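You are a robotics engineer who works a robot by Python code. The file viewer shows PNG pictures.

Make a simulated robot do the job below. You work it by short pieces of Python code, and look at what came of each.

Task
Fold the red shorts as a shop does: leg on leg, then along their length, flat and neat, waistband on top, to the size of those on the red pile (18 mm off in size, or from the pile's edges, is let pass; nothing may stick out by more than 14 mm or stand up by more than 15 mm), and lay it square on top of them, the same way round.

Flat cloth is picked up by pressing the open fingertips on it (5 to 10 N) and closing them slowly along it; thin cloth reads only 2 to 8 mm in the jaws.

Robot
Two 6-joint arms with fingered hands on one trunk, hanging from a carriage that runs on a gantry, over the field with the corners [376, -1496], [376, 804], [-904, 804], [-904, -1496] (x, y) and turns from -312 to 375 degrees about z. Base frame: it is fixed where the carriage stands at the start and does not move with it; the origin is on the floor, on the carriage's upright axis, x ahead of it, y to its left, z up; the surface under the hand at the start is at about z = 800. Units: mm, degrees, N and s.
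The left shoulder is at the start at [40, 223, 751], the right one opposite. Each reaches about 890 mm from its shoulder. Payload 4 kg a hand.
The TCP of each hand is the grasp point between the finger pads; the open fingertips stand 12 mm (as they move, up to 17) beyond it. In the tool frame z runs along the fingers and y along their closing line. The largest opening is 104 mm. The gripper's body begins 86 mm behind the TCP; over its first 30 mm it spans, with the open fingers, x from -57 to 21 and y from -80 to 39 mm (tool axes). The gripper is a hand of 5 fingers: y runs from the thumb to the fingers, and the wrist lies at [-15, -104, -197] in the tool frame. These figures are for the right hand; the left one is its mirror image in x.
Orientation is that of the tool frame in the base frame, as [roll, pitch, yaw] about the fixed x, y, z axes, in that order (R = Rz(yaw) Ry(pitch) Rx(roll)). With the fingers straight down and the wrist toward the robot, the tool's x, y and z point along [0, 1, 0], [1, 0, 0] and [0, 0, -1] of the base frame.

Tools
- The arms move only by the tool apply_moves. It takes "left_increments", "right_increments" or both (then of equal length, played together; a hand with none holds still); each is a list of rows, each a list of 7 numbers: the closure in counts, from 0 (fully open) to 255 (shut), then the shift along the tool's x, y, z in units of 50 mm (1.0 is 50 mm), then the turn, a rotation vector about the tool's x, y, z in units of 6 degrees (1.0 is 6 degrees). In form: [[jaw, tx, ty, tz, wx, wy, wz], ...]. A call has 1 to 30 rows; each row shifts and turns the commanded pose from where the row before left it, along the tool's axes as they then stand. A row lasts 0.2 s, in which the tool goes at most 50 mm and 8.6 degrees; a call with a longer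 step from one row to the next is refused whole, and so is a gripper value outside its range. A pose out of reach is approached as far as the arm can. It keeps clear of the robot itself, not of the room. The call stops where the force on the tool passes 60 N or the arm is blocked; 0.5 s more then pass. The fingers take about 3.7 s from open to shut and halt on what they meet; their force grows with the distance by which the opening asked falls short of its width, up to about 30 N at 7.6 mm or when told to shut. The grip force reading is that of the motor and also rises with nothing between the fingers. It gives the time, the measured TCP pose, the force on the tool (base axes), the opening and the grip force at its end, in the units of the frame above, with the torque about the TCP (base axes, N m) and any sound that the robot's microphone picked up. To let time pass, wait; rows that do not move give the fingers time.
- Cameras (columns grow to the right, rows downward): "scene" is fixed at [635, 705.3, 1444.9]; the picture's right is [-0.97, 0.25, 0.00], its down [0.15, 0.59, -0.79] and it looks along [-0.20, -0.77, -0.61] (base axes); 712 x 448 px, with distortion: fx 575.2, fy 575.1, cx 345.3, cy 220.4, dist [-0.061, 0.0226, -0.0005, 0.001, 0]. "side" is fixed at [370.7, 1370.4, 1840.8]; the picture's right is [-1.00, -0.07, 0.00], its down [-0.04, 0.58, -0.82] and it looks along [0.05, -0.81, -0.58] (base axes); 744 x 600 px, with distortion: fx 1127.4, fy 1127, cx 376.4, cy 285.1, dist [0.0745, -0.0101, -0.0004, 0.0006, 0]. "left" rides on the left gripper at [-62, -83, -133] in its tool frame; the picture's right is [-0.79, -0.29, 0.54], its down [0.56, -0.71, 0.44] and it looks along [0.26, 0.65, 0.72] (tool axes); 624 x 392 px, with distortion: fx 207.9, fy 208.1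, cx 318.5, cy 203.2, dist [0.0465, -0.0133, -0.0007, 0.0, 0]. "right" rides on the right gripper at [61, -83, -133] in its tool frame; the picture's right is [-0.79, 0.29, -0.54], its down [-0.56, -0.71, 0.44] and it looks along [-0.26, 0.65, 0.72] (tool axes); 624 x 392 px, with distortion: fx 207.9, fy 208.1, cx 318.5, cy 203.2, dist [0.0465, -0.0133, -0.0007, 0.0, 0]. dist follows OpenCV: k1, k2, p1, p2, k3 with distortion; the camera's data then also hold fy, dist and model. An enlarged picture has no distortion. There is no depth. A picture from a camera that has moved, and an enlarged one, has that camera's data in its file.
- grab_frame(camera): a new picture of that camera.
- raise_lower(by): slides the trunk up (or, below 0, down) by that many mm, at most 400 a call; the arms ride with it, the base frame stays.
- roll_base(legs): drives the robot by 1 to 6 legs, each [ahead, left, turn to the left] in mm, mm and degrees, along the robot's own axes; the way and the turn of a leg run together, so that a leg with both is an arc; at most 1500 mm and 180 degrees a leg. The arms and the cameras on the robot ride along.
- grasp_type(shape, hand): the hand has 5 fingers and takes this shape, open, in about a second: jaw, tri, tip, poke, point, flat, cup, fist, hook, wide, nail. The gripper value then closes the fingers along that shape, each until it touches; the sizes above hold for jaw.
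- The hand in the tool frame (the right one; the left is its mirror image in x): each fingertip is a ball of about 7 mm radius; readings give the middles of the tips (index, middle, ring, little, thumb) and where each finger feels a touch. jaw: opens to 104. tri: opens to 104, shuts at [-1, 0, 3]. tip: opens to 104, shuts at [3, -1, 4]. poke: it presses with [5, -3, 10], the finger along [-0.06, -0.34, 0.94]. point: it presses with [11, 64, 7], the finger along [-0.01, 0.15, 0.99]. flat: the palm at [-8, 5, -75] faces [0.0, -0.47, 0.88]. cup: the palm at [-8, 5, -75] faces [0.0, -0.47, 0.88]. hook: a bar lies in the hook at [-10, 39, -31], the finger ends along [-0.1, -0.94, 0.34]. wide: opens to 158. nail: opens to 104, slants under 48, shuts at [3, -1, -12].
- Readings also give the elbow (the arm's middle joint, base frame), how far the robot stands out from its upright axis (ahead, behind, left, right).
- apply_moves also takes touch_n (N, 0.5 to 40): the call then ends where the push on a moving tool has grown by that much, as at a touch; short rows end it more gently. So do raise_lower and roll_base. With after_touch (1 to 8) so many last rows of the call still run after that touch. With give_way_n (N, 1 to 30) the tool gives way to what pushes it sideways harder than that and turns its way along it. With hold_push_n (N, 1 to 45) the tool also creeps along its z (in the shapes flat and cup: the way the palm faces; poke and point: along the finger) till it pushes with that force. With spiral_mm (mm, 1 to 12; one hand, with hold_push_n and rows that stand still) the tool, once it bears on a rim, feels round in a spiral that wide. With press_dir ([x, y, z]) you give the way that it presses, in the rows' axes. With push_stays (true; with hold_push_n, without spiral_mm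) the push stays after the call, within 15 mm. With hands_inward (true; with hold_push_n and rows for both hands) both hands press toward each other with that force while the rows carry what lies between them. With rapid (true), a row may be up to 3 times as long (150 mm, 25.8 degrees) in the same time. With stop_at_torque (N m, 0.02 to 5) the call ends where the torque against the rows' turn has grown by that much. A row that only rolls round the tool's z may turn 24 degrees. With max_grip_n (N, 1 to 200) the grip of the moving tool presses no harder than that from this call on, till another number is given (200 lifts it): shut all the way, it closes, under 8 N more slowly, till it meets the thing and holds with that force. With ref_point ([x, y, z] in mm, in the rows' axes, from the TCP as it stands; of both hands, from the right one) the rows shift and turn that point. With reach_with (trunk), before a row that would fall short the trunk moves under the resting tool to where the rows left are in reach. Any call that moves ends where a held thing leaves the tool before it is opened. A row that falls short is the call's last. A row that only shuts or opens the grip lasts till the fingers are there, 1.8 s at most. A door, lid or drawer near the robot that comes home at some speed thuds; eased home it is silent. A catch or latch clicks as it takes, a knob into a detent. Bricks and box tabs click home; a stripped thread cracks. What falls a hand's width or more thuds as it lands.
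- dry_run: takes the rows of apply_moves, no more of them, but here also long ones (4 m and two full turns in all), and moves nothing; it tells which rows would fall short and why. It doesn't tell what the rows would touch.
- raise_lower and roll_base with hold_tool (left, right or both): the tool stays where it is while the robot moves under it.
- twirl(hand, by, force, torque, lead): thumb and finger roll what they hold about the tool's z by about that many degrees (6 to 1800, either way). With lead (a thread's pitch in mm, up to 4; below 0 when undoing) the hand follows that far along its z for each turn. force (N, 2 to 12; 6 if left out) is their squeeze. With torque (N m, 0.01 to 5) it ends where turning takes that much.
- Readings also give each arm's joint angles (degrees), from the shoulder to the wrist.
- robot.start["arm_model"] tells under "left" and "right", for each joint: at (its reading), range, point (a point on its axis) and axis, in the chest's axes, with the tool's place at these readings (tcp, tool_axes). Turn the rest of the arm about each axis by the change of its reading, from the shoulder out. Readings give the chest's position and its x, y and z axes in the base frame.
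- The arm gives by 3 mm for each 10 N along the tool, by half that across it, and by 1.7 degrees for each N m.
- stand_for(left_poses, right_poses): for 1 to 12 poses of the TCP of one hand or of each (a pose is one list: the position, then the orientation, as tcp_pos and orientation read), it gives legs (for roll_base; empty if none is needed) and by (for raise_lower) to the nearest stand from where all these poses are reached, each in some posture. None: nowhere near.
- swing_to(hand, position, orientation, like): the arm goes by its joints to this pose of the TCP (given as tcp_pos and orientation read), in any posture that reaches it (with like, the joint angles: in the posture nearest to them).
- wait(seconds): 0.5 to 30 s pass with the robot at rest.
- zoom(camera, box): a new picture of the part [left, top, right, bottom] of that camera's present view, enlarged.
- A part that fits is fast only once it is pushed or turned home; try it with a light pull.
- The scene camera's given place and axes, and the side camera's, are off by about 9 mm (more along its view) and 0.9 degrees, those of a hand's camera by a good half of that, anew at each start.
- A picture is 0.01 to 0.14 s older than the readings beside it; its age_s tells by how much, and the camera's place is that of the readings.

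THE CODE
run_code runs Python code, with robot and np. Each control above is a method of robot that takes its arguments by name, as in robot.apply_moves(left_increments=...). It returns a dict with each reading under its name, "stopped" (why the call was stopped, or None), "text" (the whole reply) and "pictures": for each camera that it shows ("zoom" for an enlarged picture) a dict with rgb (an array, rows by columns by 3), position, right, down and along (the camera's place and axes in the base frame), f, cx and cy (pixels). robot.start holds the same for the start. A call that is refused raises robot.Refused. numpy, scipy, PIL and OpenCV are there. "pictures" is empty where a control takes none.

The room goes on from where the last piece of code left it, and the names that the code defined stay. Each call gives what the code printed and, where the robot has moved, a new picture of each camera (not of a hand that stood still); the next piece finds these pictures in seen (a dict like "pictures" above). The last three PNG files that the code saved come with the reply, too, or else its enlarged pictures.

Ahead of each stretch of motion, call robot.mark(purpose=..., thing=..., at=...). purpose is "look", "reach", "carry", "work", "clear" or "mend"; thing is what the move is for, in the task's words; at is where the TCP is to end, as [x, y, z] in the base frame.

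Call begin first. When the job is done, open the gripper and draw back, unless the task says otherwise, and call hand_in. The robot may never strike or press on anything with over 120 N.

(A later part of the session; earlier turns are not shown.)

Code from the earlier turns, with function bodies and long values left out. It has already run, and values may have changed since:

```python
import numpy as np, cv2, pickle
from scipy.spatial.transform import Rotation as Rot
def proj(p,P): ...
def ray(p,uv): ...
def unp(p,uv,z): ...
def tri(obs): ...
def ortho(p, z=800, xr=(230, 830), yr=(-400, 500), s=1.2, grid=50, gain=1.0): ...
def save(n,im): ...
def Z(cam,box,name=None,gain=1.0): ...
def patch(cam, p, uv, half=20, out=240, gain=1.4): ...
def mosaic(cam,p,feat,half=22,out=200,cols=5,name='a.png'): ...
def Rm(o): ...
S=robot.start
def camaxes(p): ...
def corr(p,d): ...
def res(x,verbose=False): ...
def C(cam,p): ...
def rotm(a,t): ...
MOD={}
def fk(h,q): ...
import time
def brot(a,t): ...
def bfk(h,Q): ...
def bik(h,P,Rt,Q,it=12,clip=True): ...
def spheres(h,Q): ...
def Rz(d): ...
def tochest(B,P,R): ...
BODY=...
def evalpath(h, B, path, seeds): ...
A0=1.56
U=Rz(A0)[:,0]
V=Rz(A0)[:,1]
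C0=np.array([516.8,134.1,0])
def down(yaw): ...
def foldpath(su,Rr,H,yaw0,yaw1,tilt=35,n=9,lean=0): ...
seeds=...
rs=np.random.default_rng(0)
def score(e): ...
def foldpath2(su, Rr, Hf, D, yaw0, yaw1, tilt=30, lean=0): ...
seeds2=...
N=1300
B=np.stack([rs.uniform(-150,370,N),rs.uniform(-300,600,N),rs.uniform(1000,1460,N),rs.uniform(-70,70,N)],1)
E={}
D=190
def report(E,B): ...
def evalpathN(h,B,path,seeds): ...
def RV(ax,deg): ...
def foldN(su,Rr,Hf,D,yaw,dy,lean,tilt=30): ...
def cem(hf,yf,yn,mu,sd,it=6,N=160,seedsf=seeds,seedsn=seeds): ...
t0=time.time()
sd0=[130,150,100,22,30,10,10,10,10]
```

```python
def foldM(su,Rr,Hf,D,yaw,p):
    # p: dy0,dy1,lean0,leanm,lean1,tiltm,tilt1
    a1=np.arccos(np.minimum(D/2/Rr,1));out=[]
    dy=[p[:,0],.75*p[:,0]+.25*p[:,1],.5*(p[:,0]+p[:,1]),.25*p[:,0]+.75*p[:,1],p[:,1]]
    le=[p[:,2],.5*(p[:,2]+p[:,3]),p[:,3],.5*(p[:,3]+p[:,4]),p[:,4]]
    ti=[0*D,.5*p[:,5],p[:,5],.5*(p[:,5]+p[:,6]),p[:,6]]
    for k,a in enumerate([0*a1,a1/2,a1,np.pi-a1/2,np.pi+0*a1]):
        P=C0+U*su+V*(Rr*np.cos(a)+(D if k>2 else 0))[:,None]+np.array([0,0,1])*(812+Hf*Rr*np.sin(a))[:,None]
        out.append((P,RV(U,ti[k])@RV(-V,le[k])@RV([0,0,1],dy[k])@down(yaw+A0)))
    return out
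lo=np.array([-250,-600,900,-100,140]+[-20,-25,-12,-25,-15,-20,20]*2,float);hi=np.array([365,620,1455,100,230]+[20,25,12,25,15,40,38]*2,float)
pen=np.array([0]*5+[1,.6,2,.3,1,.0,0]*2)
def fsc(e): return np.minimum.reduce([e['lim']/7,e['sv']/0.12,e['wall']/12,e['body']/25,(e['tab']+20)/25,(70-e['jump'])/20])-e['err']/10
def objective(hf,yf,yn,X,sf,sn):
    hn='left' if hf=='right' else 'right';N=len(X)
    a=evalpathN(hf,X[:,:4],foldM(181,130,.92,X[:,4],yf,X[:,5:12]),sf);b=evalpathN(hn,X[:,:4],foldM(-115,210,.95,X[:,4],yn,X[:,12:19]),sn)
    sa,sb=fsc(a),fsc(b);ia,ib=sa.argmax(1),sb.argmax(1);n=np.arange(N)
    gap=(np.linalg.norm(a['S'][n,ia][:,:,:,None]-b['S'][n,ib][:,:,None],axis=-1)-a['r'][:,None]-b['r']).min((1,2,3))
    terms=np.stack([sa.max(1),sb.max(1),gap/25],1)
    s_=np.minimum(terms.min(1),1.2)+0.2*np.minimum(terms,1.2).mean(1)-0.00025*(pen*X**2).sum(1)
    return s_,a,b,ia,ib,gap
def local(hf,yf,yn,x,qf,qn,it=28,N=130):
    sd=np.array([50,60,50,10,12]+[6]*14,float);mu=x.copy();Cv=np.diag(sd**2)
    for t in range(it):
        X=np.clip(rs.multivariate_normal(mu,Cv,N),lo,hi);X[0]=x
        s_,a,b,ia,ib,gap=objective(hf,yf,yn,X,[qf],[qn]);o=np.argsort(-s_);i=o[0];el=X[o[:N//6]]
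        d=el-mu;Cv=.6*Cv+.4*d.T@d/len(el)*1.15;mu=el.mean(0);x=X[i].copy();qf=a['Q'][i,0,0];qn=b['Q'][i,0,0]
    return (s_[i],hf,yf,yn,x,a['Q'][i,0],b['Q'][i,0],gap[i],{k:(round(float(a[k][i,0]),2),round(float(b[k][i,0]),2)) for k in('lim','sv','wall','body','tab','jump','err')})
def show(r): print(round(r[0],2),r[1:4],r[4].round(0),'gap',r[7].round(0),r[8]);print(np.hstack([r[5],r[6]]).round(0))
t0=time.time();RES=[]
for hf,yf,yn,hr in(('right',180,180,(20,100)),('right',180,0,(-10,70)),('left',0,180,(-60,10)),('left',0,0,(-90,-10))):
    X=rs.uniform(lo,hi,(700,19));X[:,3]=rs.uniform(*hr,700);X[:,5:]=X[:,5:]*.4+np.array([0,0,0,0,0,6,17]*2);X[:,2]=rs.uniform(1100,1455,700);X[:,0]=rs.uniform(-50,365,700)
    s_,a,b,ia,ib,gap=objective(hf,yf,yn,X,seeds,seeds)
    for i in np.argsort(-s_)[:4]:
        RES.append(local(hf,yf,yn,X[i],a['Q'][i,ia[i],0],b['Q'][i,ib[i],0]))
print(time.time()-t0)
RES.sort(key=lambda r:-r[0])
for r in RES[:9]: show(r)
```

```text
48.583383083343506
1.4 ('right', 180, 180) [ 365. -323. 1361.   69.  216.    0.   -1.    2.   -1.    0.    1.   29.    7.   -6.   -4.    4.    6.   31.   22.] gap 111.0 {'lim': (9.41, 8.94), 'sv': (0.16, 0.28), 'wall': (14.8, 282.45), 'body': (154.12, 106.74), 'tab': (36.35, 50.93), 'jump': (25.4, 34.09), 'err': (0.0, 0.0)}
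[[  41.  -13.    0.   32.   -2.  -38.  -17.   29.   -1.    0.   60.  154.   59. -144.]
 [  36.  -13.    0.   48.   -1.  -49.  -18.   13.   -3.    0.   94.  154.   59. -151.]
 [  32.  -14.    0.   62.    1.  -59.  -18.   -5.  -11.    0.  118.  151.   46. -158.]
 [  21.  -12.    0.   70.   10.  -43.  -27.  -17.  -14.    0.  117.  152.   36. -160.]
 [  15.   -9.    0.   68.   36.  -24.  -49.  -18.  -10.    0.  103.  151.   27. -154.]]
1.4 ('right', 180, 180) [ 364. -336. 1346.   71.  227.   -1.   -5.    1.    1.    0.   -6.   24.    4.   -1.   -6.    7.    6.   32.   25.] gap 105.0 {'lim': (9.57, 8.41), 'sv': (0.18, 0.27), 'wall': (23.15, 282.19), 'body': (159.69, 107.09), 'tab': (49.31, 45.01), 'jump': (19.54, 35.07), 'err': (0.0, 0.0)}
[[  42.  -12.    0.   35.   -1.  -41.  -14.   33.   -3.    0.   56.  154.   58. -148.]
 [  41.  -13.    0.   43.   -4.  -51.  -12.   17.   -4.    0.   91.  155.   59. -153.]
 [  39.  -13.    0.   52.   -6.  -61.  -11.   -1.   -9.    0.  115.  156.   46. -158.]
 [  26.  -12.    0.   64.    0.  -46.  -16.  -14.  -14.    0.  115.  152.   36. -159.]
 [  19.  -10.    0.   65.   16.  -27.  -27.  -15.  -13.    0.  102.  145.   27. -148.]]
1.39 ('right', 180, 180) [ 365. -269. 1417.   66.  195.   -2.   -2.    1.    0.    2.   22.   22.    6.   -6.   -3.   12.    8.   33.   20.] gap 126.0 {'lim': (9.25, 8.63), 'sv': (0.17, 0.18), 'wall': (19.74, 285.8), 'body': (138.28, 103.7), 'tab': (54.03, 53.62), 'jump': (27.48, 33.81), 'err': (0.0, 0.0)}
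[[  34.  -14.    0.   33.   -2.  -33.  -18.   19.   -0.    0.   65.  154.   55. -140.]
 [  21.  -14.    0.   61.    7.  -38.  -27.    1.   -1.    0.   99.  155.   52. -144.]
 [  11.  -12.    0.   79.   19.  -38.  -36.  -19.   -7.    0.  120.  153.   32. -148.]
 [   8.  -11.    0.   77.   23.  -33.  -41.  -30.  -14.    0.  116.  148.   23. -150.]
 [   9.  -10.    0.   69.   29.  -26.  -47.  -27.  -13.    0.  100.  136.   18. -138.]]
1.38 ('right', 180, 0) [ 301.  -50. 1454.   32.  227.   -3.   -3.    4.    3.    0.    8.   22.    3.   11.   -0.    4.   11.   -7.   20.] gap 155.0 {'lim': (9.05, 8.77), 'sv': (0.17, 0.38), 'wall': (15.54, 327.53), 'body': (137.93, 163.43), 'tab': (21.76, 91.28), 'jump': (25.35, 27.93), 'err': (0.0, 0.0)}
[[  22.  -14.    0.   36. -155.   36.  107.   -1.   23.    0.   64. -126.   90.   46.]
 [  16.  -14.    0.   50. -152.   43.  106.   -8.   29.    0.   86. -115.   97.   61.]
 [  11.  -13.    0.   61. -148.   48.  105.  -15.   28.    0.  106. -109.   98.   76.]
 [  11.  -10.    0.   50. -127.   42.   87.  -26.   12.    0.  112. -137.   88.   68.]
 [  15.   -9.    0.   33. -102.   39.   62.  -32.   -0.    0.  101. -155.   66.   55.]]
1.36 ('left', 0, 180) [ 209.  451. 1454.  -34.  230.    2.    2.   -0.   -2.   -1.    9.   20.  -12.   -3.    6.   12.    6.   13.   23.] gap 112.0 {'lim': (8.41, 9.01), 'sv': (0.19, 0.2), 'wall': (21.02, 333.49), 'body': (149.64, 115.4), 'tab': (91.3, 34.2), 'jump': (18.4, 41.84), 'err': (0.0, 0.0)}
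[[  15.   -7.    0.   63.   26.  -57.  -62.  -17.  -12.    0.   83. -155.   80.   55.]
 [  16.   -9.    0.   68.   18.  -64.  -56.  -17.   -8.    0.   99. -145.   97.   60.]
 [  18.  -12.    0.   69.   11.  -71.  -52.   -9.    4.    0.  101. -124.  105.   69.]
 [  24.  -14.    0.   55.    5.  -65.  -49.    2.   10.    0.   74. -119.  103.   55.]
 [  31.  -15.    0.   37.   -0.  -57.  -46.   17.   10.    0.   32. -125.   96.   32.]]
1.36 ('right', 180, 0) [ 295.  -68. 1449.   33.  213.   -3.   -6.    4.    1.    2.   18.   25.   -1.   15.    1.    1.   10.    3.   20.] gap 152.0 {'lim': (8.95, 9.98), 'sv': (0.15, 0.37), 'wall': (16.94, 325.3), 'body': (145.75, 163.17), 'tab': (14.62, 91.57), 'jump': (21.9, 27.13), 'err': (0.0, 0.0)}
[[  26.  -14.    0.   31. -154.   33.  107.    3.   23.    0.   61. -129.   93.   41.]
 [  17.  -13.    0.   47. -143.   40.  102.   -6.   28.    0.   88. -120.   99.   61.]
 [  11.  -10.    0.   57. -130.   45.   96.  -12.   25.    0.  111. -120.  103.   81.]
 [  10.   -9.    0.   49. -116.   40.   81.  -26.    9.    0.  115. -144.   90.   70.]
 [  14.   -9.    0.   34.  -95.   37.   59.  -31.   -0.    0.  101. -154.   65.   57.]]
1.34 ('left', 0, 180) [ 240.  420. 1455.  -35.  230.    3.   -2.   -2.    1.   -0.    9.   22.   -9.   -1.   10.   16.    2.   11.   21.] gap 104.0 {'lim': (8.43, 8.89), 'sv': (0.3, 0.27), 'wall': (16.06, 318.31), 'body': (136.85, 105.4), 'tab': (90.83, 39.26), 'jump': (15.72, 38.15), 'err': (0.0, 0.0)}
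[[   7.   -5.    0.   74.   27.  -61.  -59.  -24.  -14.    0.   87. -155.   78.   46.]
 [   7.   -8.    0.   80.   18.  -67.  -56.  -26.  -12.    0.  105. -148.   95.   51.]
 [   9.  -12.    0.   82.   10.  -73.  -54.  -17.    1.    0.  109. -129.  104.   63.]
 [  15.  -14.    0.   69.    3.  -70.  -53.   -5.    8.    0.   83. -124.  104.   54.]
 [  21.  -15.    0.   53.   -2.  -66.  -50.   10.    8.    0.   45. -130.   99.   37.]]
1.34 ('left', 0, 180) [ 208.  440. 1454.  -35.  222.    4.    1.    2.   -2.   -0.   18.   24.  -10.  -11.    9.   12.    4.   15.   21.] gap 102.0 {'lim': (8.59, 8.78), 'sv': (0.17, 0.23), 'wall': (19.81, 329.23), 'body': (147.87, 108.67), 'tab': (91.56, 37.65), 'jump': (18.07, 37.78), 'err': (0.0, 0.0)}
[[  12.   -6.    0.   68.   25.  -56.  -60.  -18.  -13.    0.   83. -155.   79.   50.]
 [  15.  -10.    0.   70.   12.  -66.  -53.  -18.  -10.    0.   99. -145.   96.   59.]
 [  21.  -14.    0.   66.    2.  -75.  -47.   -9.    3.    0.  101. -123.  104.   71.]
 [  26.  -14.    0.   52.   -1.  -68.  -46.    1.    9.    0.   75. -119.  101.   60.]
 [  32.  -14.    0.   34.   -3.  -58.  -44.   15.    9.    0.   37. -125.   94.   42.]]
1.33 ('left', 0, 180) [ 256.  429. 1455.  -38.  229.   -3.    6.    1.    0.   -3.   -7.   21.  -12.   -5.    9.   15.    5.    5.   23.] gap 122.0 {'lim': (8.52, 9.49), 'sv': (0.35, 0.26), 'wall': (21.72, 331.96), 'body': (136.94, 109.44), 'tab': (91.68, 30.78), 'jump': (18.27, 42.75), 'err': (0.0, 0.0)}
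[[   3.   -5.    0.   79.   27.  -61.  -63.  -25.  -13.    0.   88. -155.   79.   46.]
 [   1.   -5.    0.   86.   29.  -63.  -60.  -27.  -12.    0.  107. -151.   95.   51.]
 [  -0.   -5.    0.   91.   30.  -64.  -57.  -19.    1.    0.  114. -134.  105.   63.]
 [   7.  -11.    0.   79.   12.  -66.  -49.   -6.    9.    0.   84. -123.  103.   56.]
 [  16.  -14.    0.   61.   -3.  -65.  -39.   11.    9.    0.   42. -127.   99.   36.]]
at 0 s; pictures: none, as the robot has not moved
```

```python
x=RES[3][4].copy()
R2=[]
for k in range(4):
    x0=x.copy();x0[:4]=[[300,30,1400,35],[350,-50,1420,50],[250,80,1400,25],[330,-120,1380,55]][k]
    R2.append(local('right',180,0,x0,np.array([25,-18,0,50,20,-45,-55.]),RES[3][6][0],it=40))
R2.sort(key=lambda r:-r[0])
for r in R2[:3]: show(r)
# stage 2
def st2(h,X):
    sg=1 if h=='left' else -1;o=5 if h=='left' else 7;N=len(X);out=[]
    for (x_,z_,ti,sh) in((520,812,0,0),(520,930,0,0),(520,1040,0,0),(710,1030,0,1),(630,930,20,1),(545,845,40,1)):
        P=np.stack([x_-sh*X[:,4],np.full(N,33+sg*78.),np.full(N,z_)],1)
        out.append((P,RV([0,-1,0],ti+0*X[:,0])@RV([-sg,0,0],X[:,o])@RV([0,0,-sg],X[:,o+1])@down(90)))
    return out
lo2=np.array([-250,-200,900,-25,0,0,-12,0,-12.]);hi2=np.array([365,200,1455,25,200,20,12,20,12.])
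for nm,ql,qr in(('both plain',[20,-10,0,70,0,-50,0],[20,-10,0,70,0,-50,0]),('left flipped',[20,-10,0,70,-150,50,150],[20,-10,0,70,0,-50,0]),('left flipped b',[20,-10,0,70,150,50,-150],[20,-10,0,70,0,-50,0]),('both flipped',[20,-10,0,70,-150,50,150],[20,-10,0,70,-150,50,150])):
    mu=np.array([50,33,1300,0,100,10,0,10,0.]);Cv=np.diag(np.array([80,50,80,8,50,5,5,5,5.])**2)
    for t in range(25):
        X=np.clip(rs.multivariate_normal(mu,Cv,130),lo2,hi2)
        a=evalpathN('left',X[:,:4],st2('left',X),[ql]);b=evalpathN('right',X[:,:4],st2('right',X),[qr])
        gap=(np.linalg.norm(a['S'][:,0][:,:,:,None]-b['S'][:,0][:,:,None],axis=-1)-a['r'][:,None]-b['r']).min((1,2,3))
        terms=np.stack([fsc(a)[:,0],fsc(b)[:,0],gap/25],1);s_=np.minimum(terms.min(1),1.2)+.2*np.minimum(terms,1.2).mean(1)-0.0005*(X[:,5:]**2).sum(1)
        o=np.argsort(-s_);el=X[o[:22]];d=el-mu;Cv=.6*Cv+.46*d.T@d/22;mu=el.mean(0);i=o[0]
    print(nm,s_[i].round(2),X[i].round(0),gap[i].round(0),{k:(round(float(a[k][i,0]),2),round(float(b[k][i,0]),2)) for k in('lim','sv','wall','body','tab','jump','err')});print(np.hstack([a['Q'][i,0],b['Q'][i,0]]).round(0))
```

```text
1.36 ('right', 180, 0) [ 294. -117. 1455.   49.  228.   -0.   -1.   -1.    3.    1.   15.   21.    3.   13.    1.   13.   13.   15.   20.] gap 162.0 {'lim': (8.53, 8.49), 'sv': (0.22, 0.18), 'wall': (15.32, 331.68), 'body': (132.66, 158.79), 'tab': (56.3, 91.52), 'jump': (18.1, 46.02), 'err': (0.0, 0.0)}
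[[  27.  -14.    0.   42.   16.  -42.  -48.   28.   12.    0.   31. -148.   91.   28.]
 [  18.  -14.    0.   60.   20.  -45.  -53.   10.   14.    0.   77. -140.  104.   45.]
 [  10.  -14.    0.   74.   27.  -46.  -58.   -3.   12.    0.  107. -139.  106.   55.]
 [  10.  -10.    0.   70.   37.  -41.  -65.  -15.    2.    0.  107. -152.   94.   48.]
 [  12.   -8.    0.   61.   50.  -37.  -75.  -18.   -2.    0.   91. -156.   75.   41.]]
1.35 ('right', 180, 0) [ 269. -114. 1448.   46.  229.    0.    1.   -1.   -1.    1.    8.   26.    3.   15.   -0.   12.   13.   16.   20.] gap 166.0 {'lim': (8.46, 8.63), 'sv': (0.15, 0.19), 'wall': (15.15, 327.14), 'body': (143.41, 156.63), 'tab': (45.79, 91.24), 'jump': (25.43, 45.23), 'err': (0.0, 0.0)}
[[  33.  -14.    0.   33.   19.  -40.  -52.   27.   12.    0.   33. -147.   92.   33.]
 [  25.  -15.    0.   52.   19.  -48.  -53.   10.   14.    0.   79. -139.  104.   49.]
 [  19.  -14.    0.   65.   22.  -54.  -54.   -2.   11.    0.  109. -141.  106.   60.]
 [  16.  -10.    0.   64.   39.  -46.  -66.  -15.    1.    0.  108. -153.   94.   53.]
 [  17.   -5.    0.   54.   64.  -39.  -88.  -17.   -2.    0.   92. -155.   74.   45.]]
1.34 ('right', 180, 0) [ 272.  -96. 1454.   45.  229.    2.   -1.    0.    1.    0.    9.   25.    2.   20.    0.   11.   11.    4.   20.] gap 161.0 {'lim': (8.49, 8.53), 'sv': (0.19, 0.23), 'wall': (15.95, 326.33), 'body': (137.91, 150.32), 'tab': (47.71, 91.35), 'jump': (23.76, 36.49), 'err': (0.0, 0.0)}
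[[  29.  -14.    0.   39.   18.  -43.  -55.   23.   12.    0.   39. -146.   93.   33.]
 [  21.  -15.    0.   56.   19.  -49.  -55.   10.   15.    0.   75. -135.  105.   50.]
 [  15.  -14.    0.   69.   22.  -53.  -56.   -1.   14.    0.  101. -129.  106.   65.]
 [  13.  -10.    0.   67.   38.  -46.  -66.  -15.    2.    0.  105. -147.   93.   58.]
 [  14.   -5.    0.   57.   62.  -40.  -85.  -20.   -4.    0.   92. -155.   70.   50.]]
both plain 1.04 [-171.   46. 1326.   -1.  113.   18.   10.   17.    9.] 99.0 {'lim': (8.45, 8.37), 'sv': (0.19, 0.16), 'wall': (127.19, 127.31), 'body': (129.08, 131.28), 'tab': (32.15, 34.24), 'jump': (42.56, 41.17), 'err': (0.0, 0.0)}
[[ 42. -11.   0.  38.  14. -41.  -6.  44. -11.   0.  34.  14. -40.  -8.]
 [ 38. -13.   0.  65.   8. -64.   1.  40. -13.   0.  62.   7. -64.  -1.]
 [ 44. -14.   0.  75.   5. -80.   4.  45. -15.   0.  73.   5. -80.   3.]
 [ 60. -11.   0.  43.  11. -63.   3.  63. -11.   0.  38.  11. -61.   1.]
 [ 26. -15.   0.  77.  10. -46. -11.  27. -15.   0.  76.  10. -47. -12.]
 [  5. -13.   0.  86.  46. -21. -53.   6. -13.   0.  85.  46. -22. -53.]]
left flipped -0.01 [   1.  -84. 1402.   25.   92.   16.   11.   15.    7.] 87.0 {'lim': (4.51, 2.68), 'sv': (0.18, 0.07), 'wall': (105.62, 106.59), 'body': (136.33, 78.56), 'tab': (-14.84, 35.85), 'jump': (66.14, 53.32), 'err': (0.0, 0.01)}
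[[  28.   -9.    0.   35. -142.   41.  127.   -2.  -11.    0.   85.  -12.  -42.   24.]
 [  22.  -11.    0.   68. -155.   65.  145.   -2.  -15.    0.  107.  -13.  -63.   18.]
 [  25.  -13.    0.   84. -159.   82.  154.    5.  -20.    0.  120.  -17.  -83.   13.]
 [  44.  -14.    0.   50. -158.   66.  152.   17.   -6.    0.  103.   -6.  -79.   21.]
 [  16.  -11.    0.   66. -134.   46.  122.   -8.  -17.    0.  103.  -21.  -34.   18.]
 [   2.  -10.    0.   54.  -78.   41.   56.  -22.  -20.    0.   92.   24.   11.  -36.]]
left flipped b 0.51 [-155.   46. 1348.    1.  179.    1.  -12.   13.   10.] 23.0 {'lim': (3.92, 5.86), 'sv': (0.1, 0.18), 'wall': (200.63, 193.67), 'body': (89.52, 112.68), 'tab': (41.53, 37.14), 'jump': (40.45, 43.74), 'err': (0.0, 0.0)}
[[  44.  -11.    0.   33.  155.   43. -151.   37.  -10.    0.   42.    9.  -41.   -6.]
 [  38.  -13.    0.   64.  159.   67. -162.   35.  -12.    0.   68.    4.  -64.   -1.]
 [  42.  -15.    0.   76.  159.   83. -167.   40.  -14.    0.   80.    2.  -81.    1.]
 [  44.  -14.    0.   71.  160.   80. -166.   41.  -13.    0.   76.    3.  -78.    1.]
 [  11.  -18.    0.   94.  156.   49. -168.   11.  -17.    0.   95.    4.  -50.  -14.]
 [ -10.  -19.    0.   94.  131.    8. -141.   -9.  -14.    0.   98.   46.  -20.  -58.]]
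both flipped -1.85 [-206.   37. 1271.    1.  200.   11.   12.   11.   12.] 76.0 {'lim': (0.0, 0.0), 'sv': (0.07, 0.09), 'wall': (203.75, 203.79), 'body': (138.08, 148.22), 'tab': (-21.07, -18.57), 'jump': (58.46, 55.45), 'err': (14.26, 14.54)}
[[  55.   -2.    0.   17. -155.   37.  157.   51.   -0.    0.   24. -157.   40.  159.]
 [  50.   -2.    0.   49. -164.   63.  170.   49.   -0.    0.   52. -163.   64.  170.]
 [  57.   -2.    0.   58. -164.   77.  172.   56.   -0.    0.   60. -164.   79.  172.]
 [  54.   -2.    0.   62. -164.   78.  172.   53.   -0.    0.   64. -164.   79.  172.]
 [  21.   -3.    0.   91. -163.   56.  165.   21.   -1.    0.   93. -162.   57.  167.]
 [  -4.   -9.    0.   87. -117.   17.  107.   -4.   -6.    0.   89. -120.   16.  112.]]
at 0 s; pictures: none, as the robot has not moved
```

```python
def sim_hold(h,q,P,R,Bs,verbose=True):
    Q=np.array([q],float);rng=MOD[h]['rng']
    for b in Bs:
        b=np.array([b],float);Pc,Rc,Rb=tochest(b,np.array(P,float),R);Q,e,s_=bik(h,Pc,Rc,Q,it=15)
        Sp,r=spheres(h,Q);Sw=Sp[0]@Rb[0].T+b[0,:3]
        body=(np.linalg.norm(Sp[0,3:,None]-BODY[None,:,:3],axis=-1)-r[3:,None]-BODY[:,3]).min()
        if verbose: print(h,b[0].round(0),Q[0].round(0),'err',e.round(1),'sv',s_.round(2),'wall',(785-Sw[:,0]-r).min().round(0),'low',(Sw[:9,2]-r[:9]).min().round(0),'body',body.round(0))
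    return Q[0]
qL=S['left_joint angles'];qR=S['right_joint angles']
Bs1=[[0,0,z,0] for z in np.linspace(751,1151,6)]
qL1=sim_hold('left',qL,S['left_tcp_pos'],Rm(S['left_orientation']),Bs1)
Bs2=[[0,0,z,0] for z in np.linspace(1151,1450,5)];Bs3=[[285*f,-110*f,1450,47*f] for f in np.linspace(0,1,6)]
qR1=sim_hold('right',qR,S['right_tcp_pos'],Rm(S['right_orientation']),Bs1+Bs2+Bs3)
print('left backwards from the final stand')
qq=sim_hold('left',[20,14,0,60,-140,100,40],[402,345,930],down(2),(Bs2+Bs3)[::-1])
```

```text
left [  0.   0. 751.   0.] [  1. 147.   0.  66. -27.  74. 167.] err [0.] sv [0.33] wall 275.0 low 681.0 body 275.0
left [  0.   0. 831.   0.] [  5. 139.   0.  82. -38.  64. 172.] err [11.8] sv [0.36] wall 275.0 low 761.0 body 287.0
left [  0.   0. 911.   0.] [  7. 130.   0.  93. -51.  58. 172.] err [57.] sv [0.33] wall 275.0 low 841.0 body 300.0
left [  0.   0. 991.   0.] [  7. 120.   0. 101. -66.  55. 172.] err [103.2] sv [0.26] wall 274.0 low 921.0 body 311.0
left [   0.    0. 1071.    0.] [  5. 109.   0. 106. -81.  54. 172.] err [142.3] sv [0.16] wall 272.0 low 1001.0 body 319.0
left [   0.    0. 1151.    0.] [  2.  97.   0. 109. -96.  55. 172.] err [165.5] sv [0.04] wall 272.0 low 1081.0 body 324.0
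right [  0.   0. 751.   0.] [130. -19.   0.   4.   1. -97.  19.] err [0.] sv [0.04] wall 107.0 low 681.0 body 0.0
right [  0.   0. 831.   0.] [ 170.   -9.    0.    2.  139.  -62. -107.] err [1212.6] sv [0.1] wall 550.0 low 761.0 body 36.0
right [  0.   0. 911.   0.] [ 111.   -8.    0.   34.  164. -106. -168.] err [900.9] sv [0.12] wall 179.0 low 841.0 body 88.0
right [  0.   0. 991.   0.] [ 110.   -6.    0.    6.  164. -115. -172.] err [966.9] sv [0.05] wall 85.0 low 921.0 body 142.0
right [   0.    0. 1071.    0.] [  86.   -5.    0.   34.  164. -105. -168.] err [982.3] sv [0.13] wall 61.0 low 1001.0 body 220.0
right [   0.    0. 1151.    0.] [  86.   -5.    0.   31.  164. -107. -168.] err [1017.] sv [0.1] wall 56.0 low 1081.0 body 229.0
right [   0.    0. 1151.    0.] [ 112.   -4.    0.    2.  163. -115. -172.] err [1051.6] sv [0.08] wall 87.0 low 1081.0 body 138.0
right [   0.    0. 1226.    0.] [ 105.   -5.    0.    2.  161. -115. -172.] err [1084.8] sv [0.08] wall 63.0 low 1156.0 body 164.0
right [   0.    0. 1300.    0.] [  95.   -5.    0.   31.  158. -110. -168.] err [1075.9] sv [0.1] wall 76.0 low 1230.0 body 179.0
right [   0.    0. 1375.    0.] [ 107.   -5.    0.    2.  145. -115. -172.] err [1148.3] sv [0.1] wall 64.0 low 1305.0 body 156.0
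right [   0.    0. 1450.    0.] [  88.   -5.    0.   31.  118. -115. -166.] err [1078.6] sv [0.07] wall 39.0 low 1380.0 body 233.0
right [   0.   -0. 1450.    0.] [ 159.   -2.    0.    2.   90. -105. -172.] err [1328.9] sv [0.12] wall 371.0 low 1380.0 body 78.0
right [  57.  -22. 1450.    9.] [ 170.    7.    0.    2.   88.  -87. -172.] err [1467.4] sv [0.12] wall 380.0 low 1380.0 body 130.0
right [ 114.  -44. 1450.   19.] [ 170.   15.    0.    2.   35.  -28. -172.] err [1555.] sv [0.1] wall 236.0 low 1380.0 body 173.0
right [ 171.  -66. 1450.   28.] [170.   9.   0.   2.  -8. 115. -60.] err [1379.6] sv [0.05] wall 260.0 low 1380.0 body 140.0
right [ 228.  -88. 1450.   38.] [  14.   53.    0.  144. -110.  115.  -94.] err [297.9] sv [0.13] wall 84.0 low 1193.0 body 151.0
right [ 285. -110. 1450.   47.] [ -34.    1.    0.  144. -164.   90. -137.] err [272.9] sv [0.21] wall 162.0 low 1086.0 body 104.0
left backwards from the final stand
left [ 285. -110. 1450.   47.] [  21.   14.    0.   66. -142.  115.   44.] err [0.] sv [0.39] wall 318.0 low 1039.0 body 249.0
left [ 228.  -88. 1450.   38.] [  17.   17.    0.   69. -135.  111.   53.] err [0.] sv [0.4] wall 318.0 low 1039.0 body 257.0
left [ 171.  -66. 1450.   28.] [  14.   21.    0.   71. -128.  106.   60.] err [0.] sv [0.41] wall 318.0 low 1039.0 body 266.0
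left [ 114.  -44. 1450.   19.] [  12.   25.    0.   71. -122.  100.   67.] err [0.] sv [0.4] wall 318.0 low 1037.0 body 273.0
left [  57.  -22. 1450.    9.] [  10.   29.    0.   70. -116.   94.   72.] err [0.] sv [0.39] wall 318.0 low 1035.0 body 279.0
left [   0.   -0. 1450.    0.] [   8.   34.    0.   68. -109.   88.   75.] err [0.] sv [0.37] wall 318.0 low 1035.0 body 285.0
left [   0.    0. 1450.    0.] [   8.   34.    0.   68. -109.   88.   75.] err [0.] sv [0.37] wall 318.0 low 1035.0 body 285.0
left [   0.    0. 1375.    0.] [   7.   40.    0.   80. -103.   92.   86.] err [0.] sv [0.37] wall 318.0 low 1034.0 body 293.0
left [   0.    0. 1300.    0.] [  9.  46.   0.  88. -97.  96.  95.] err [0.] sv [0.33] wall 312.0 low 1007.0 body 301.0
left [   0.    0. 1226.    0.] [ 14.  51.   0.  93. -91. 100. 104.] err [0.] sv [0.29] wall 303.0 low 959.0 body 308.0
left [   0.    0. 1151.    0.] [ 23.  53.   0.  96. -87. 107. 112.] err [0.] sv [0.27] wall 294.0 low 909.0 body 312.0
at 0 s; pictures: none, as the robot has not moved
```

```python
PLpre=np.array([402,345,910.]);PRpre=np.array([620,-20,940.]);
qq=sim_hold('left',[20,14,0,60,-140,100,40],PLpre,down(2),(Bs2+Bs3)[::-1])
qr=sim_hold('right',[60,-15,0,60,20,-80,-20],PRpre,down(130),Bs2+Bs3,False)
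qr0=sim_hold('right',qr,PRpre,down(130),(Bs2+Bs3)[::-1])
def linpath(h,q0,q1,b):
    Q=np.array(q0)+(np.array(q1)-np.array(q0))*np.linspace(0,1,9)[:,None]
    p=bfk(h,Q)[0];Rb=Rz(b[3]);p=p@Rb.T+b[:3];Sp,r=spheres(h,Q);Sw=Sp@Rb.T+b[:3]
    d=p[-1]-p[0];d/=np.linalg.norm(d)
    print(h,'dev',np.linalg.norm(np.cross(p-p[0],d),axis=1).round(0),'wall',(785-Sw[...,0]-r).min(1).round(0),'low',(Sw[...,2]-r).min(1).round(0));print(p.round(0).tolist())
linpath('left',qL,qq,np.array([0,0,1151,0.]));linpath('right',qR,qr0,np.array([0,0,1151,0.]))
print(qq,qr0)
```

```text
left [ 285. -110. 1450.   47.] [  21.   14.    0.   62. -143.  112.   42.] err [0.] sv [0.37] wall 318.0 low 1019.0 body 248.0
left [ 228.  -88. 1450.   38.] [  17.   17.    0.   65. -136.  108.   50.] err [0.] sv [0.39] wall 318.0 low 1019.0 body 255.0
left [ 171.  -66. 1450.   28.] [  14.   20.    0.   67. -129.  103.   58.] err [0.] sv [0.39] wall 318.0 low 1019.0 body 264.0
left [ 114.  -44. 1450.   19.] [  12.   24.    0.   67. -123.   98.   64.] err [0.] sv [0.39] wall 318.0 low 1017.0 body 271.0
left [  57.  -22. 1450.    9.] [  10.   28.    0.   67. -117.   92.   69.] err [0.] sv [0.38] wall 318.0 low 1016.0 body 277.0
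left [   0.   -0. 1450.    0.] [   8.   33.    0.   64. -110.   86.   72.] err [0.] sv [0.36] wall 318.0 low 1015.0 body 283.0
left [   0.    0. 1450.    0.] [   8.   33.    0.   64. -110.   86.   72.] err [0.] sv [0.36] wall 318.0 low 1015.0 body 283.0
left [   0.    0. 1375.    0.] [   7.   38.    0.   77. -105.   91.   83.] err [0.] sv [0.37] wall 318.0 low 1014.0 body 291.0
left [   0.    0. 1300.    0.] [  9.  44.   0.  86. -99.  95.  93.] err [0.] sv [0.34] wall 315.0 low 999.0 body 299.0
left [   0.    0. 1226.    0.] [ 13.  49.   0.  92. -93.  99. 101.] err [0.] sv [0.3] wall 305.0 low 952.0 body 306.0
left [   0.    0. 1151.    0.] [ 20.  53.   0.  95. -88. 105. 109.] err [0.] sv [0.27] wall 296.0 low 903.0 body 311.0
right [ 285. -110. 1450.   47.] [-32. -23.   0. 124. -18. -52. -12.] err [49.7] sv [0.36] wall 79.0 low 1049.0 body 67.0
right [ 228.  -88. 1450.   38.] [-21. -21.   0. 120. -11. -60. -15.] err [0.] sv [0.38] wall 101.0 low 1049.0 body 74.0
right [ 171.  -66. 1450.   28.] [-10. -17.   0. 111.  -5. -66. -20.] err [0.] sv [0.41] wall 101.0 low 1049.0 body 98.0
right [ 114.  -44. 1450.   19.] [  3. -16.   0.  99.  -1. -67. -25.] err [0.] sv [0.45] wall 101.0 low 1049.0 body 113.0
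right [  57.  -22. 1450.    9.] [ 16. -18.   0.  82.   1. -65. -31.] err [0.] sv [0.47] wall 101.0 low 1049.0 body 125.0
right [   0.   -0. 1450.    0.] [ 32. -20.   0.  56.   4. -58. -35.] err [0.] sv [0.32] wall 101.0 low 1049.0 body 143.0
right [   0.    0. 1450.    0.] [ 32. -20.   0.  56.   4. -58. -35.] err [0.] sv [0.32] wall 101.0 low 1049.0 body 143.0
right [   0.    0. 1375.    0.] [ 32. -22.   0.  69.   1. -71. -33.] err [0.] sv [0.4] wall 101.0 low 1049.0 body 133.0
right [   0.    0. 1300.    0.] [ 35. -23.   0.  78.  -2. -82. -32.] err [18.6] sv [0.44] wall 98.0 low 995.0 body 135.0
right [   0.    0. 1226.    0.] [ 40. -23.   0.  83.  -3. -92. -30.] err [38.1] sv [0.45] wall 95.0 low 941.0 body 145.0
right [   0.    0. 1151.    0.] [  47.  -23.    0.   85.   -3. -101.  -27.] err [45.9] sv [0.45] wall 92.0 low 896.0 body 158.0
left dev [  0.  64. 108. 132. 137. 124.  95.  53.   0.] wall [276. 295. 311. 323. 330. 334. 334. 317. 296.] low [1081. 1081. 1081. 1081. 1081. 1020.  967.  926.  898.]
[[452.0, 419.0, 1382.0], [425.0, 470.0, 1314.0], [403.0, 501.0, 1241.0], [387.0, 512.0, 1168.0], [378.0, 505.0, 1098.0], [376.0, 483.0, 1035.0], [380.0, 448.0, 982.0], [389.0, 401.0, 939.0], [402.0, 345.0, 910.0]]
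right dev [ 0. 33. 58. 73. 79. 74. 59. 34.  0.] wall [107.  72.  46.  30.  23.  26.  39.  61.  92.] low [1081. 1081. 1081. 1081. 1081. 1054.  997.  944.  896.]
[[620.0, -52.0, 1380.0], [652.0, -41.0, 1332.0], [676.0, -33.0, 1278.0], [691.0, -28.0, 1221.0], [697.0, -27.0, 1161.0], [694.0, -30.0, 1101.0], [681.0, -36.0, 1042.0], [659.0, -46.0, 986.0], [628.0, -60.0, 932.0]]
[ 20.3150204   52.51865814   0.          95.21173351 -87.599817   104.77331069 109.47546385] [  47.25145296  -23.            0.           85.14808389   -3.13719463 -101.03265305  -26.70017297]
at 0 s; pictures: none, as the robot has not moved
```

```python
def brief(r):
    for k in r:
        if k not in('text','pictures'): print(k,r[k],end=' | ')
    print()
def eul(R): return Rot.from_matrix(R).as_euler('xyz',degrees=True).round(2).tolist()
PLpre=np.array([402,345,880.]);PRpre=np.array([455,-125,930.])
qq=sim_hold('left',[20,14,0,60,-140,100,40],PLpre,down(6),(Bs2+Bs3)[::-1][::2])
qr0=sim_hold('right',[20,-15,0,80,10,-60,-30],PRpre,down(134),Bs2[::-1])
linpath('left',qL,qq,np.array([0,0,1151,0.]));linpath('right',qR,qr0,np.array([0,0,1151,0.]))
robot.mark(purpose='reach',thing='red shorts (left hem corner and left waistband corner)',at=PLpre.tolist())
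r=robot.raise_lower(by=400);brief(r)
r=robot.grasp_type(shape='tri',hand='left');r=robot.grasp_type(shape='tri',hand='right');print(r['text'])
```

```text
left [ 285. -110. 1450.   47.] [  21.   13.    0.   56. -143.  106.   42.] err [0.] sv [0.33] wall 325.0 low 989.0 body 248.0
left [ 171.  -66. 1450.   28.] [  14.   20.    0.   62. -129.   97.   57.] err [0.] sv [0.37] wall 325.0 low 989.0 body 261.0
left [  57.  -22. 1450.    9.] [  10.   27.    0.   62. -117.   87.   68.] err [0.] sv [0.36] wall 325.0 low 986.0 body 275.0
left [   0.    0. 1450.    0.] [   8.   31.    0.   59. -111.   81.   71.] err [0.] sv [0.34] wall 325.0 low 986.0 body 281.0
left [   0.    0. 1300.    0.] [   6.   43.    0.   84. -100.   90.   92.] err [0.] sv [0.36] wall 325.0 low 984.0 body 296.0
left [   0.    0. 1151.    0.] [ 15.  54.   0.  96. -88.  98. 110.] err [0.] sv [0.26] wall 307.0 low 899.0 body 311.0
right [   0.    0. 1450.    0.] [  1. -13.   0. 101.  13. -77. -47.] err [0.] sv [0.44] wall 266.0 low 1039.0 body 125.0
right [   0.    0. 1375.    0.] [  4. -16.   0. 112.  10. -90. -44.] err [0.] sv [0.38] wall 266.0 low 986.0 body 115.0
right [   0.    0. 1300.    0.] [  10.  -19.    0.  120.    6. -103.  -42.] err [0.] sv [0.31] wall 266.0 low 924.0 body 109.0
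right [   0.    0. 1226.    0.] [  18.  -22.    0.  125.    3. -115.  -40.] err [5.6] sv [0.26] wall 263.0 low 870.0 body 111.0
right [   0.    0. 1151.    0.] [  30.  -23.    0.  128.    2. -115.  -36.] err [95.4] sv [0.24] wall 232.0 low 829.0 body 127.0
left dev [  0.  64. 107. 131. 136. 124.  95.  53.   0.] wall [276. 291. 304. 314. 321. 326. 328. 323. 307.] low [1081. 1081. 1081. 1081. 1069. 1002.  945.  900.  868.]
[[452.0, 419.0, 1382.0], [429.0, 471.0, 1311.0], [410.0, 502.0, 1235.0], [396.0, 514.0, 1158.0], [387.0, 508.0, 1085.0], [383.0, 486.0, 1018.0], [385.0, 450.0, 960.0], [392.0, 402.0, 913.0], [402.0, 345.0, 880.0]]
right dev [  0.  47.  83. 106. 115. 109.  88.  52.   0.] wall [107.  73.  53.  47.  55.  78. 115. 167. 232.] low [1081. 1081. 1081. 1081. 1062.  993.  930.  874.  829.]
[[620.0, -52.0, 1380.0], [652.0, -37.0, 1337.0], [671.0, -29.0, 1286.0], [678.0, -28.0, 1230.0], [670.0, -36.0, 1171.0], [649.0, -50.0, 1113.0], [614.0, -71.0, 1056.0], [565.0, -97.0, 1005.0], [502.0, -125.0, 962.0]]
stopped None | t 5.0 | left_tcp_pos [451.7, 419.3, 1380.6] | left_orientation [179.9, 0.1, 90.0] | left_ft_force [0.1, 0.1, 0.0] | left_ft_torque [-0.01, 0.01, -0.01] | left_gripper_width 103.5 | left_grip_force 0.1 | left_shape jaw | left_fingertips [[-10.7, 57.9, 4.2], [10.8, 59.1, 3.5], [31.5, 58.7, -0.6], [55.2, 54.8, -18.0], [0.0, -58.8, 2.4]] | left_joint angles [0.8, 146.6, 0.0, 66.4, -27.4, 74.2, 166.8] | left_elbow [66.0, 412.0, 1439.0] | right_tcp_pos [619.8, -51.9, 1380.1] | right_orientation [-179.9, 0.1, 90.1] | right_ft_force [0.3, -0.2, 0.0] | right_ft_torque [0.03, 0.04, 0.01] | right_gripper_width 103.8 | right_grip_force 0.0 | right_shape jaw | right_fingertips [[10.9, 58.5, 3.5], [-9.4, 58.7, 3.9], [-31.2, 59.4, -0.5], [-55.3, 54.6, -18.3], [0.6,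 -58.7, 2.3]] | right_joint angles [130.1, -19.2, 0.0, 3.9, 1.1, -96.9, 19.2] | right_elbow [269.0, -110.0, 1384.0] | trunk travel left (down, up) [-484.0, 316.0] | robot x, y, heading [-3.5, -0.7, 0.0] | stands out [700.0, 90.0, 540.0, 290.0] | chest position [-0.0, 0.0, 1151.1] | chest axes [[1.0, 0.0, 0.0], [0.0, 1.0, 0.0], [0.0, 0.0, 1.0]] | 
t: 6.8
left_tcp_pos: [451.7, 419.3, 1381.2]
left_orientation: [179.9, 0.1, 90.0]
left_ft_force: [0.1, 0.1, -0.2]
left_ft_torque: [-0.02, -0.01, -0.02]
left_gripper_width: 103.8
left_grip_force: 0.1
left_shape: tri
left_fingertips: [[-10.7, 57.9, 4.2], [10.8, 59.1, 3.5], [25.7, -6.8, -55.4], [42.5, -9.8, -60.3], [-0.1, -59.8, 1.7]]
left_joint angles: [0.7, 146.7, 0.0, 66.3, -27.3, 74.2, 166.8]
left_elbow: [67.0, 412.0, 1439.0]
right_tcp_pos: [619.7, -52.1, 1380.6]
right_orientation: [-179.9, 0.1, 90.1]
right_ft_force: [0.1, 0.1, 0.1]
right_ft_torque: [-0.01, 0.03, -0.01]
right_gripper_width: 103.8
right_grip_force: 0.1
right_shape: tri
right_fingertips: [[10.9, 58.5, 3.5], [-9.4, 58.7, 3.9], [-26.8, -7.9, -51.3], [-42.0, -10.2, -56.0], [0.6, -58.7, 2.3]]
right_joint angles: [130.1, -19.2, 0.0, 4.0, 1.0, -97.0, 19.2]
right_elbow: [269.0, -110.0, 1383.0]
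trunk travel left (down, up): [-484.0, 316.0]
robot x, y, heading: [-3.5, -0.7, 0.0]
stands out: [700.0, 90.0, 540.0, 290.0]
chest position: [-0.0, 0.0, 1151.1]
chest axes: [[1.0, 0.0, 0.0], [0.0, 1.0, 0.0], [0.0, 0.0, 1.0]]
at 7 s; pictures: scene, right, left, side
```

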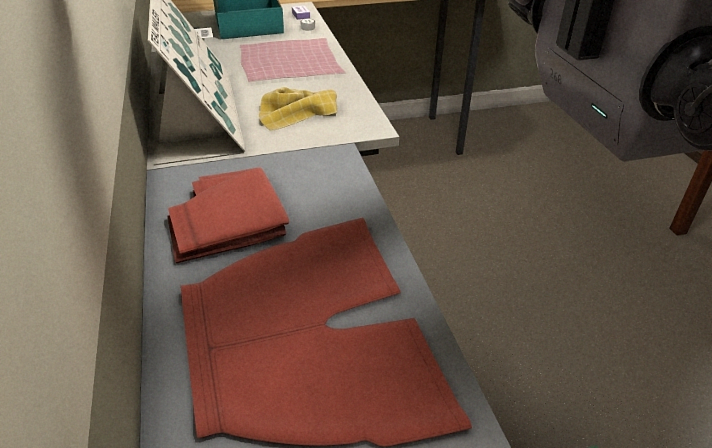

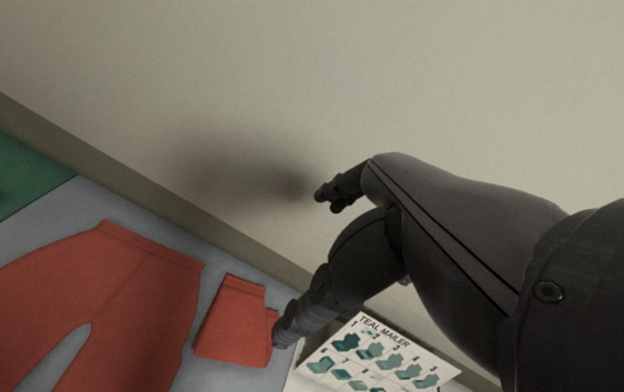

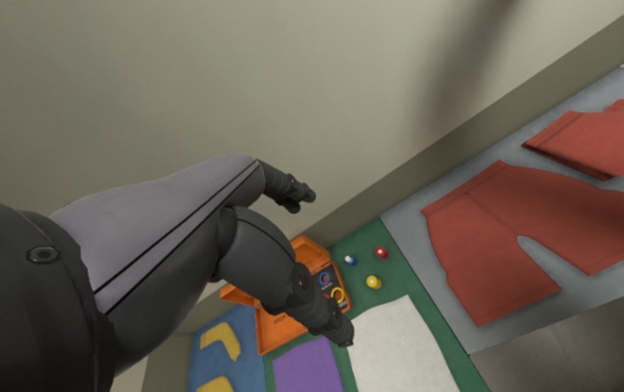

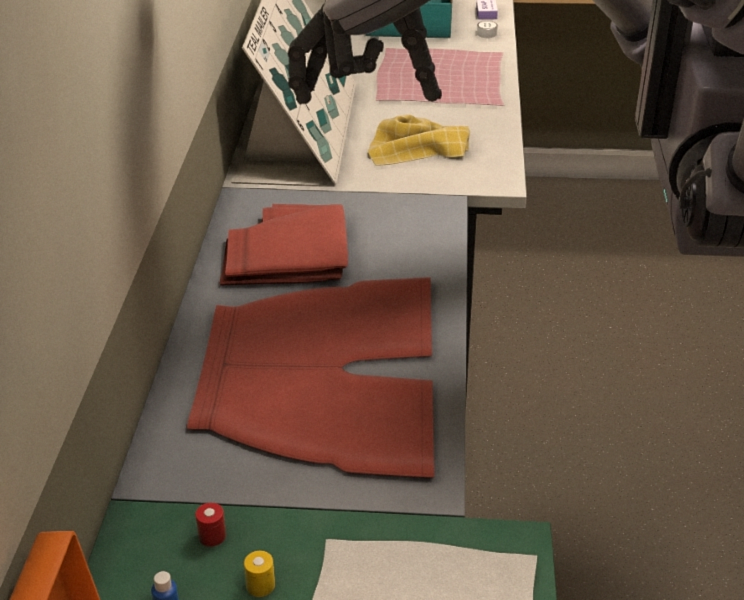

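```python
REF={c:seen[c] for c in seen}
REFZ={'scene':Z('scene',[150,150,310,280]),'side':Z('side',[200,185,370,305]),'sideS':Z('side',[170,260,470,500]),'sceneS':Z('scene',[150,200,500,448])}
save('a.png',np.hstack([ortho(C('side',REFZ['sideS']),z=807,xr=(340,760),yr=(-130,380),s=1.8,gain=1.5),ortho(C('scene',REFZ['sceneS']),z=807,xr=(340,760),yr=(-130,380),s=1.8,gain=1.5)]))
qr1=sim_hold('right',[20,-15,0,80,10,-60,-30],PRpre,down(134),Bs2[-1:])
linpath('right',qR,qr1,np.array([0,0,1450,0.]))
for P,yw in(([560,-170,900],130),([530,-180,890],134)):
    q_=sim_hold('right',[20,-15,0,80,10,-60,-30],P,down(yw),(Bs2+Bs3)[::-1][::2]);linpath('right',qR,q_,np.array([0,0,1151,0.]))
```

```text
right [   0.    0. 1450.    0.] [  1. -13.   0. 101.  13. -77. -47.] err [0.] sv [0.44] wall 266.0 low 1039.0 body 125.0
right dev [  0.  80. 141. 179. 192. 179. 140.  79.   0.] wall [107.  43.   2. -13.  -2.  35.  95. 174. 266.] low [1380. 1380. 1380. 1353. 1240. 1134. 1042.  968.  918.]
[[620.0, -52.0, 1679.0], [679.0, -43.0, 1585.0], [717.0, -40.0, 1479.0], [731.0, -42.0, 1366.0], [719.0, -50.0, 1253.0], [682.0, -63.0, 1147.0], [623.0, -80.0, 1055.0], [545.0, -102.0, 980.0], [455.0, -125.0, 930.0]]
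right [ 285. -110. 1450.   47.] [-57. -12.   0. 125.  -6. -31.  -1.] err [0.] sv [0.35] wall 161.0 low 1009.0 body 127.0
right [ 171.  -66. 1450.   28.] [-32.   7.   0. 120.  12. -51. -11.] err [0.] sv [0.38] wall 161.0 low 1009.0 body 193.0
right [  57.  -22. 1450.    9.] [  1.   2.   0.  97.  22. -66. -33.] err [0.] sv [0.45] wall 161.0 low 1009.0 body 185.0
right [   0.    0. 1450.    0.] [ 18.  -4.   0.  75.  21. -65. -44.] err [0.] sv [0.43] wall 161.0 low 1009.0 body 181.0
right [   0.    0. 1300.    0.] [ 22.  -6.   0.  98.  17. -90. -35.] err [0.] sv [0.45] wall 161.0 low 931.0 body 180.0
right [   0.    0. 1151.    0.] [  35.   -7.    0.  108.   17. -112.  -27.] err [0.] sv [0.36] wall 161.0 low 825.0 body 196.0
right dev [  0.  43.  77.  99. 108. 102.  82.  48.   0.] wall [107.  67.  38.  23.  21.  34.  63. 105. 161.] low [1081. 1081. 1081. 1081. 1074. 1004.  938.  877.  825.]
[[620.0, -52.0, 1380.0], [656.0, -53.0, 1330.0], [682.0, -61.0, 1272.0], [697.0, -74.0, 1209.0], [697.0, -91.0, 1141.0], [684.0, -110.0, 1074.0], [656.0, -131.0, 1009.0], [614.0, -151.0, 950.0], [560.0, -170.0, 900.0]]
right [ 285. -110. 1450.   47.] [-61. -14.   0. 125.   0. -27. -12.] err [0.] sv [0.34] wall 191.0 low 999.0 body 123.0
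right [ 171.  -66. 1450.   28.] [-37.   8.   0. 121.  16. -48. -16.] err [0.] sv [0.38] wall 191.0 low 999.0 body 197.0
right [  57.  -22. 1450.    9.] [ -3.   4.   0. 100.  26. -66. -37.] err [0.] sv [0.43] wall 191.0 low 999.0 body 190.0
right [   0.    0. 1450.    0.] [ 14.  -2.   0.  80.  25. -68. -48.] err [0.] sv [0.44] wall 191.0 low 999.0 body 183.0
right [   0.    0. 1300.    0.] [ 17.  -3.   0. 103.  22. -92. -38.] err [0.] sv [0.43] wall 191.0 low 919.0 body 183.0
right [   0.    0. 1151.    0.] [  30.   -4.    0.  114.   23. -114.  -27.] err [0.] sv [0.31] wall 191.0 low 808.0 body 200.0
right dev [  0.  47.  83. 108. 118. 112.  90.  52.   0.] wall [107.  66.  37.  23.  24.  42.  77. 127. 191.] low [1081. 1081. 1081. 1081. 1061.  988.  920.  859.  808.]
[[620.0, -52.0, 1380.0], [657.0, -54.0, 1328.0], [683.0, -64.0, 1268.0], [696.0, -80.0, 1202.0], [693.0, -99.0, 1132.0], [675.0, -120.0, 1062.0], [641.0, -142.0, 996.0], [592.0, -162.0, 938.0], [530.0, -180.0, 890.0]]
at 7 s; pictures: a.png
```

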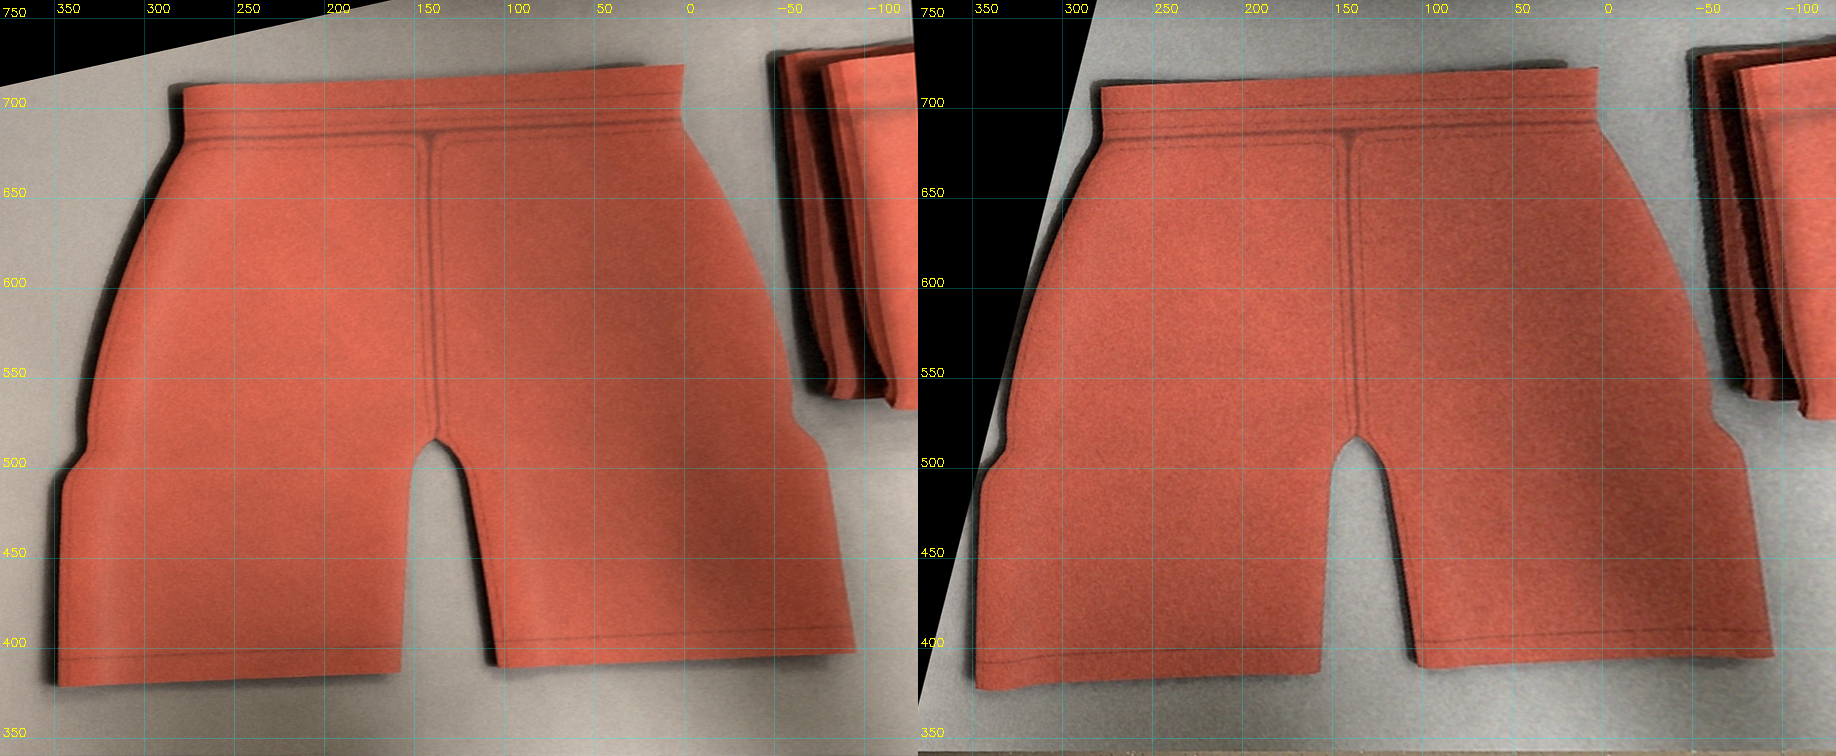

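```python
for P,yw,ti in(([440,-130,960],130,30),([450,-135,940],130,25),([440,-130,1000],130,35)):
    R_=RV([0,-1,0],ti)[0]@down(yw)
    q_=sim_hold('right',[20,-15,0,80,10,-60,-30],P,R_,(Bs2)[::-1][::2]);linpath('right',qR,q_,np.array([0,0,1151,0.]))
```

```text
right [   0.    0. 1450.    0.] [-17. -15.   0. 116.  26. -47. -68.] err [0.] sv [0.38] wall 312.0 low 1026.0 body 102.0
right [   0.    0. 1300.    0.] [-10. -23.   0. 137.  12. -75. -63.] err [33.1] sv [0.27] wall 313.0 low 921.0 body 73.0
right [   0.    0. 1151.    0.] [  17.  -23.    0.  144.   -7. -108.  -61.] err [111.8] sv [0.19] wall 298.0 low 794.0 body 105.0
right dev [  0.  58. 104. 135. 148. 143. 117.  69.   0.] wall [107.  67.  44.  39.  53.  87. 140. 211. 298.] low [1081. 1081. 1081. 1081. 1025.  950.  884.  831.  794.]
[[620.0, -52.0, 1380.0], [659.0, -40.0, 1333.0], [683.0, -37.0, 1276.0], [690.0, -45.0, 1213.0], [680.0, -62.0, 1148.0], [650.0, -89.0, 1083.0], [601.0, -124.0, 1024.0], [534.0, -163.0, 974.0], [449.0, -205.0, 939.0]]
right [   0.    0. 1450.    0.] [-13. -13.   0. 111.  23. -49. -62.] err [0.] sv [0.4] wall 296.0 low 1016.0 body 112.0
right [   0.    0. 1300.    0.] [ -7. -23.   0. 132.  11. -77. -57.] err [1.8] sv [0.29] wall 297.0 low 920.0 body 75.0
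right [   0.    0. 1151.    0.] [  16.  -23.    0.  143.   -4. -108.  -55.] err [77.] sv [0.19] wall 295.0 low 793.0 body 104.0
right dev [  0.  59. 105. 136. 149. 143. 116.  68.   0.] wall [107.  66.  43.  38.  52.  86. 138. 209. 295.] low [1081. 1081. 1081. 1081. 1024.  949.  883.  830.  793.]
[[620.0, -52.0, 1380.0], [659.0, -38.0, 1331.0], [683.0, -34.0, 1273.0], [690.0, -40.0, 1210.0], [679.0, -55.0, 1144.0], [650.0, -80.0, 1079.0], [601.0, -113.0, 1019.0], [534.0, -151.0, 970.0], [452.0, -191.0, 935.0]]
right [   0.    0. 1450.    0.] [-19. -17.   0. 122.  27. -48. -71.] err [0.] sv [0.37] wall 317.0 low 1056.0 body 93.0
right [   0.    0. 1300.    0.] [ -9. -23.   0. 142.  12. -78. -67.] err [57.1] sv [0.24] wall 318.0 low 921.0 body 74.0
right [   0.    0. 1151.    0.] [  22.  -23.    0.  144.   -8. -111.  -62.] err [126.2] sv [0.19] wall 293.0 low 807.0 body 114.0
right dev [  0.  52.  93. 121. 133. 129. 106.  63.   0.] wall [107.  70.  50.  46.  60.  92. 142. 209. 293.] low [1081. 1081. 1081. 1081. 1041.  968.  903.  848.  807.]
[[620.0, -52.0, 1380.0], [656.0, -41.0, 1340.0], [678.0, -40.0, 1290.0], [685.0, -49.0, 1234.0], [675.0, -68.0, 1175.0], [647.0, -95.0, 1115.0], [602.0, -130.0, 1058.0], [538.0, -169.0, 1008.0], [457.0, -209.0, 969.0]]
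at 7 s; pictures: none, as the robot has not moved
```

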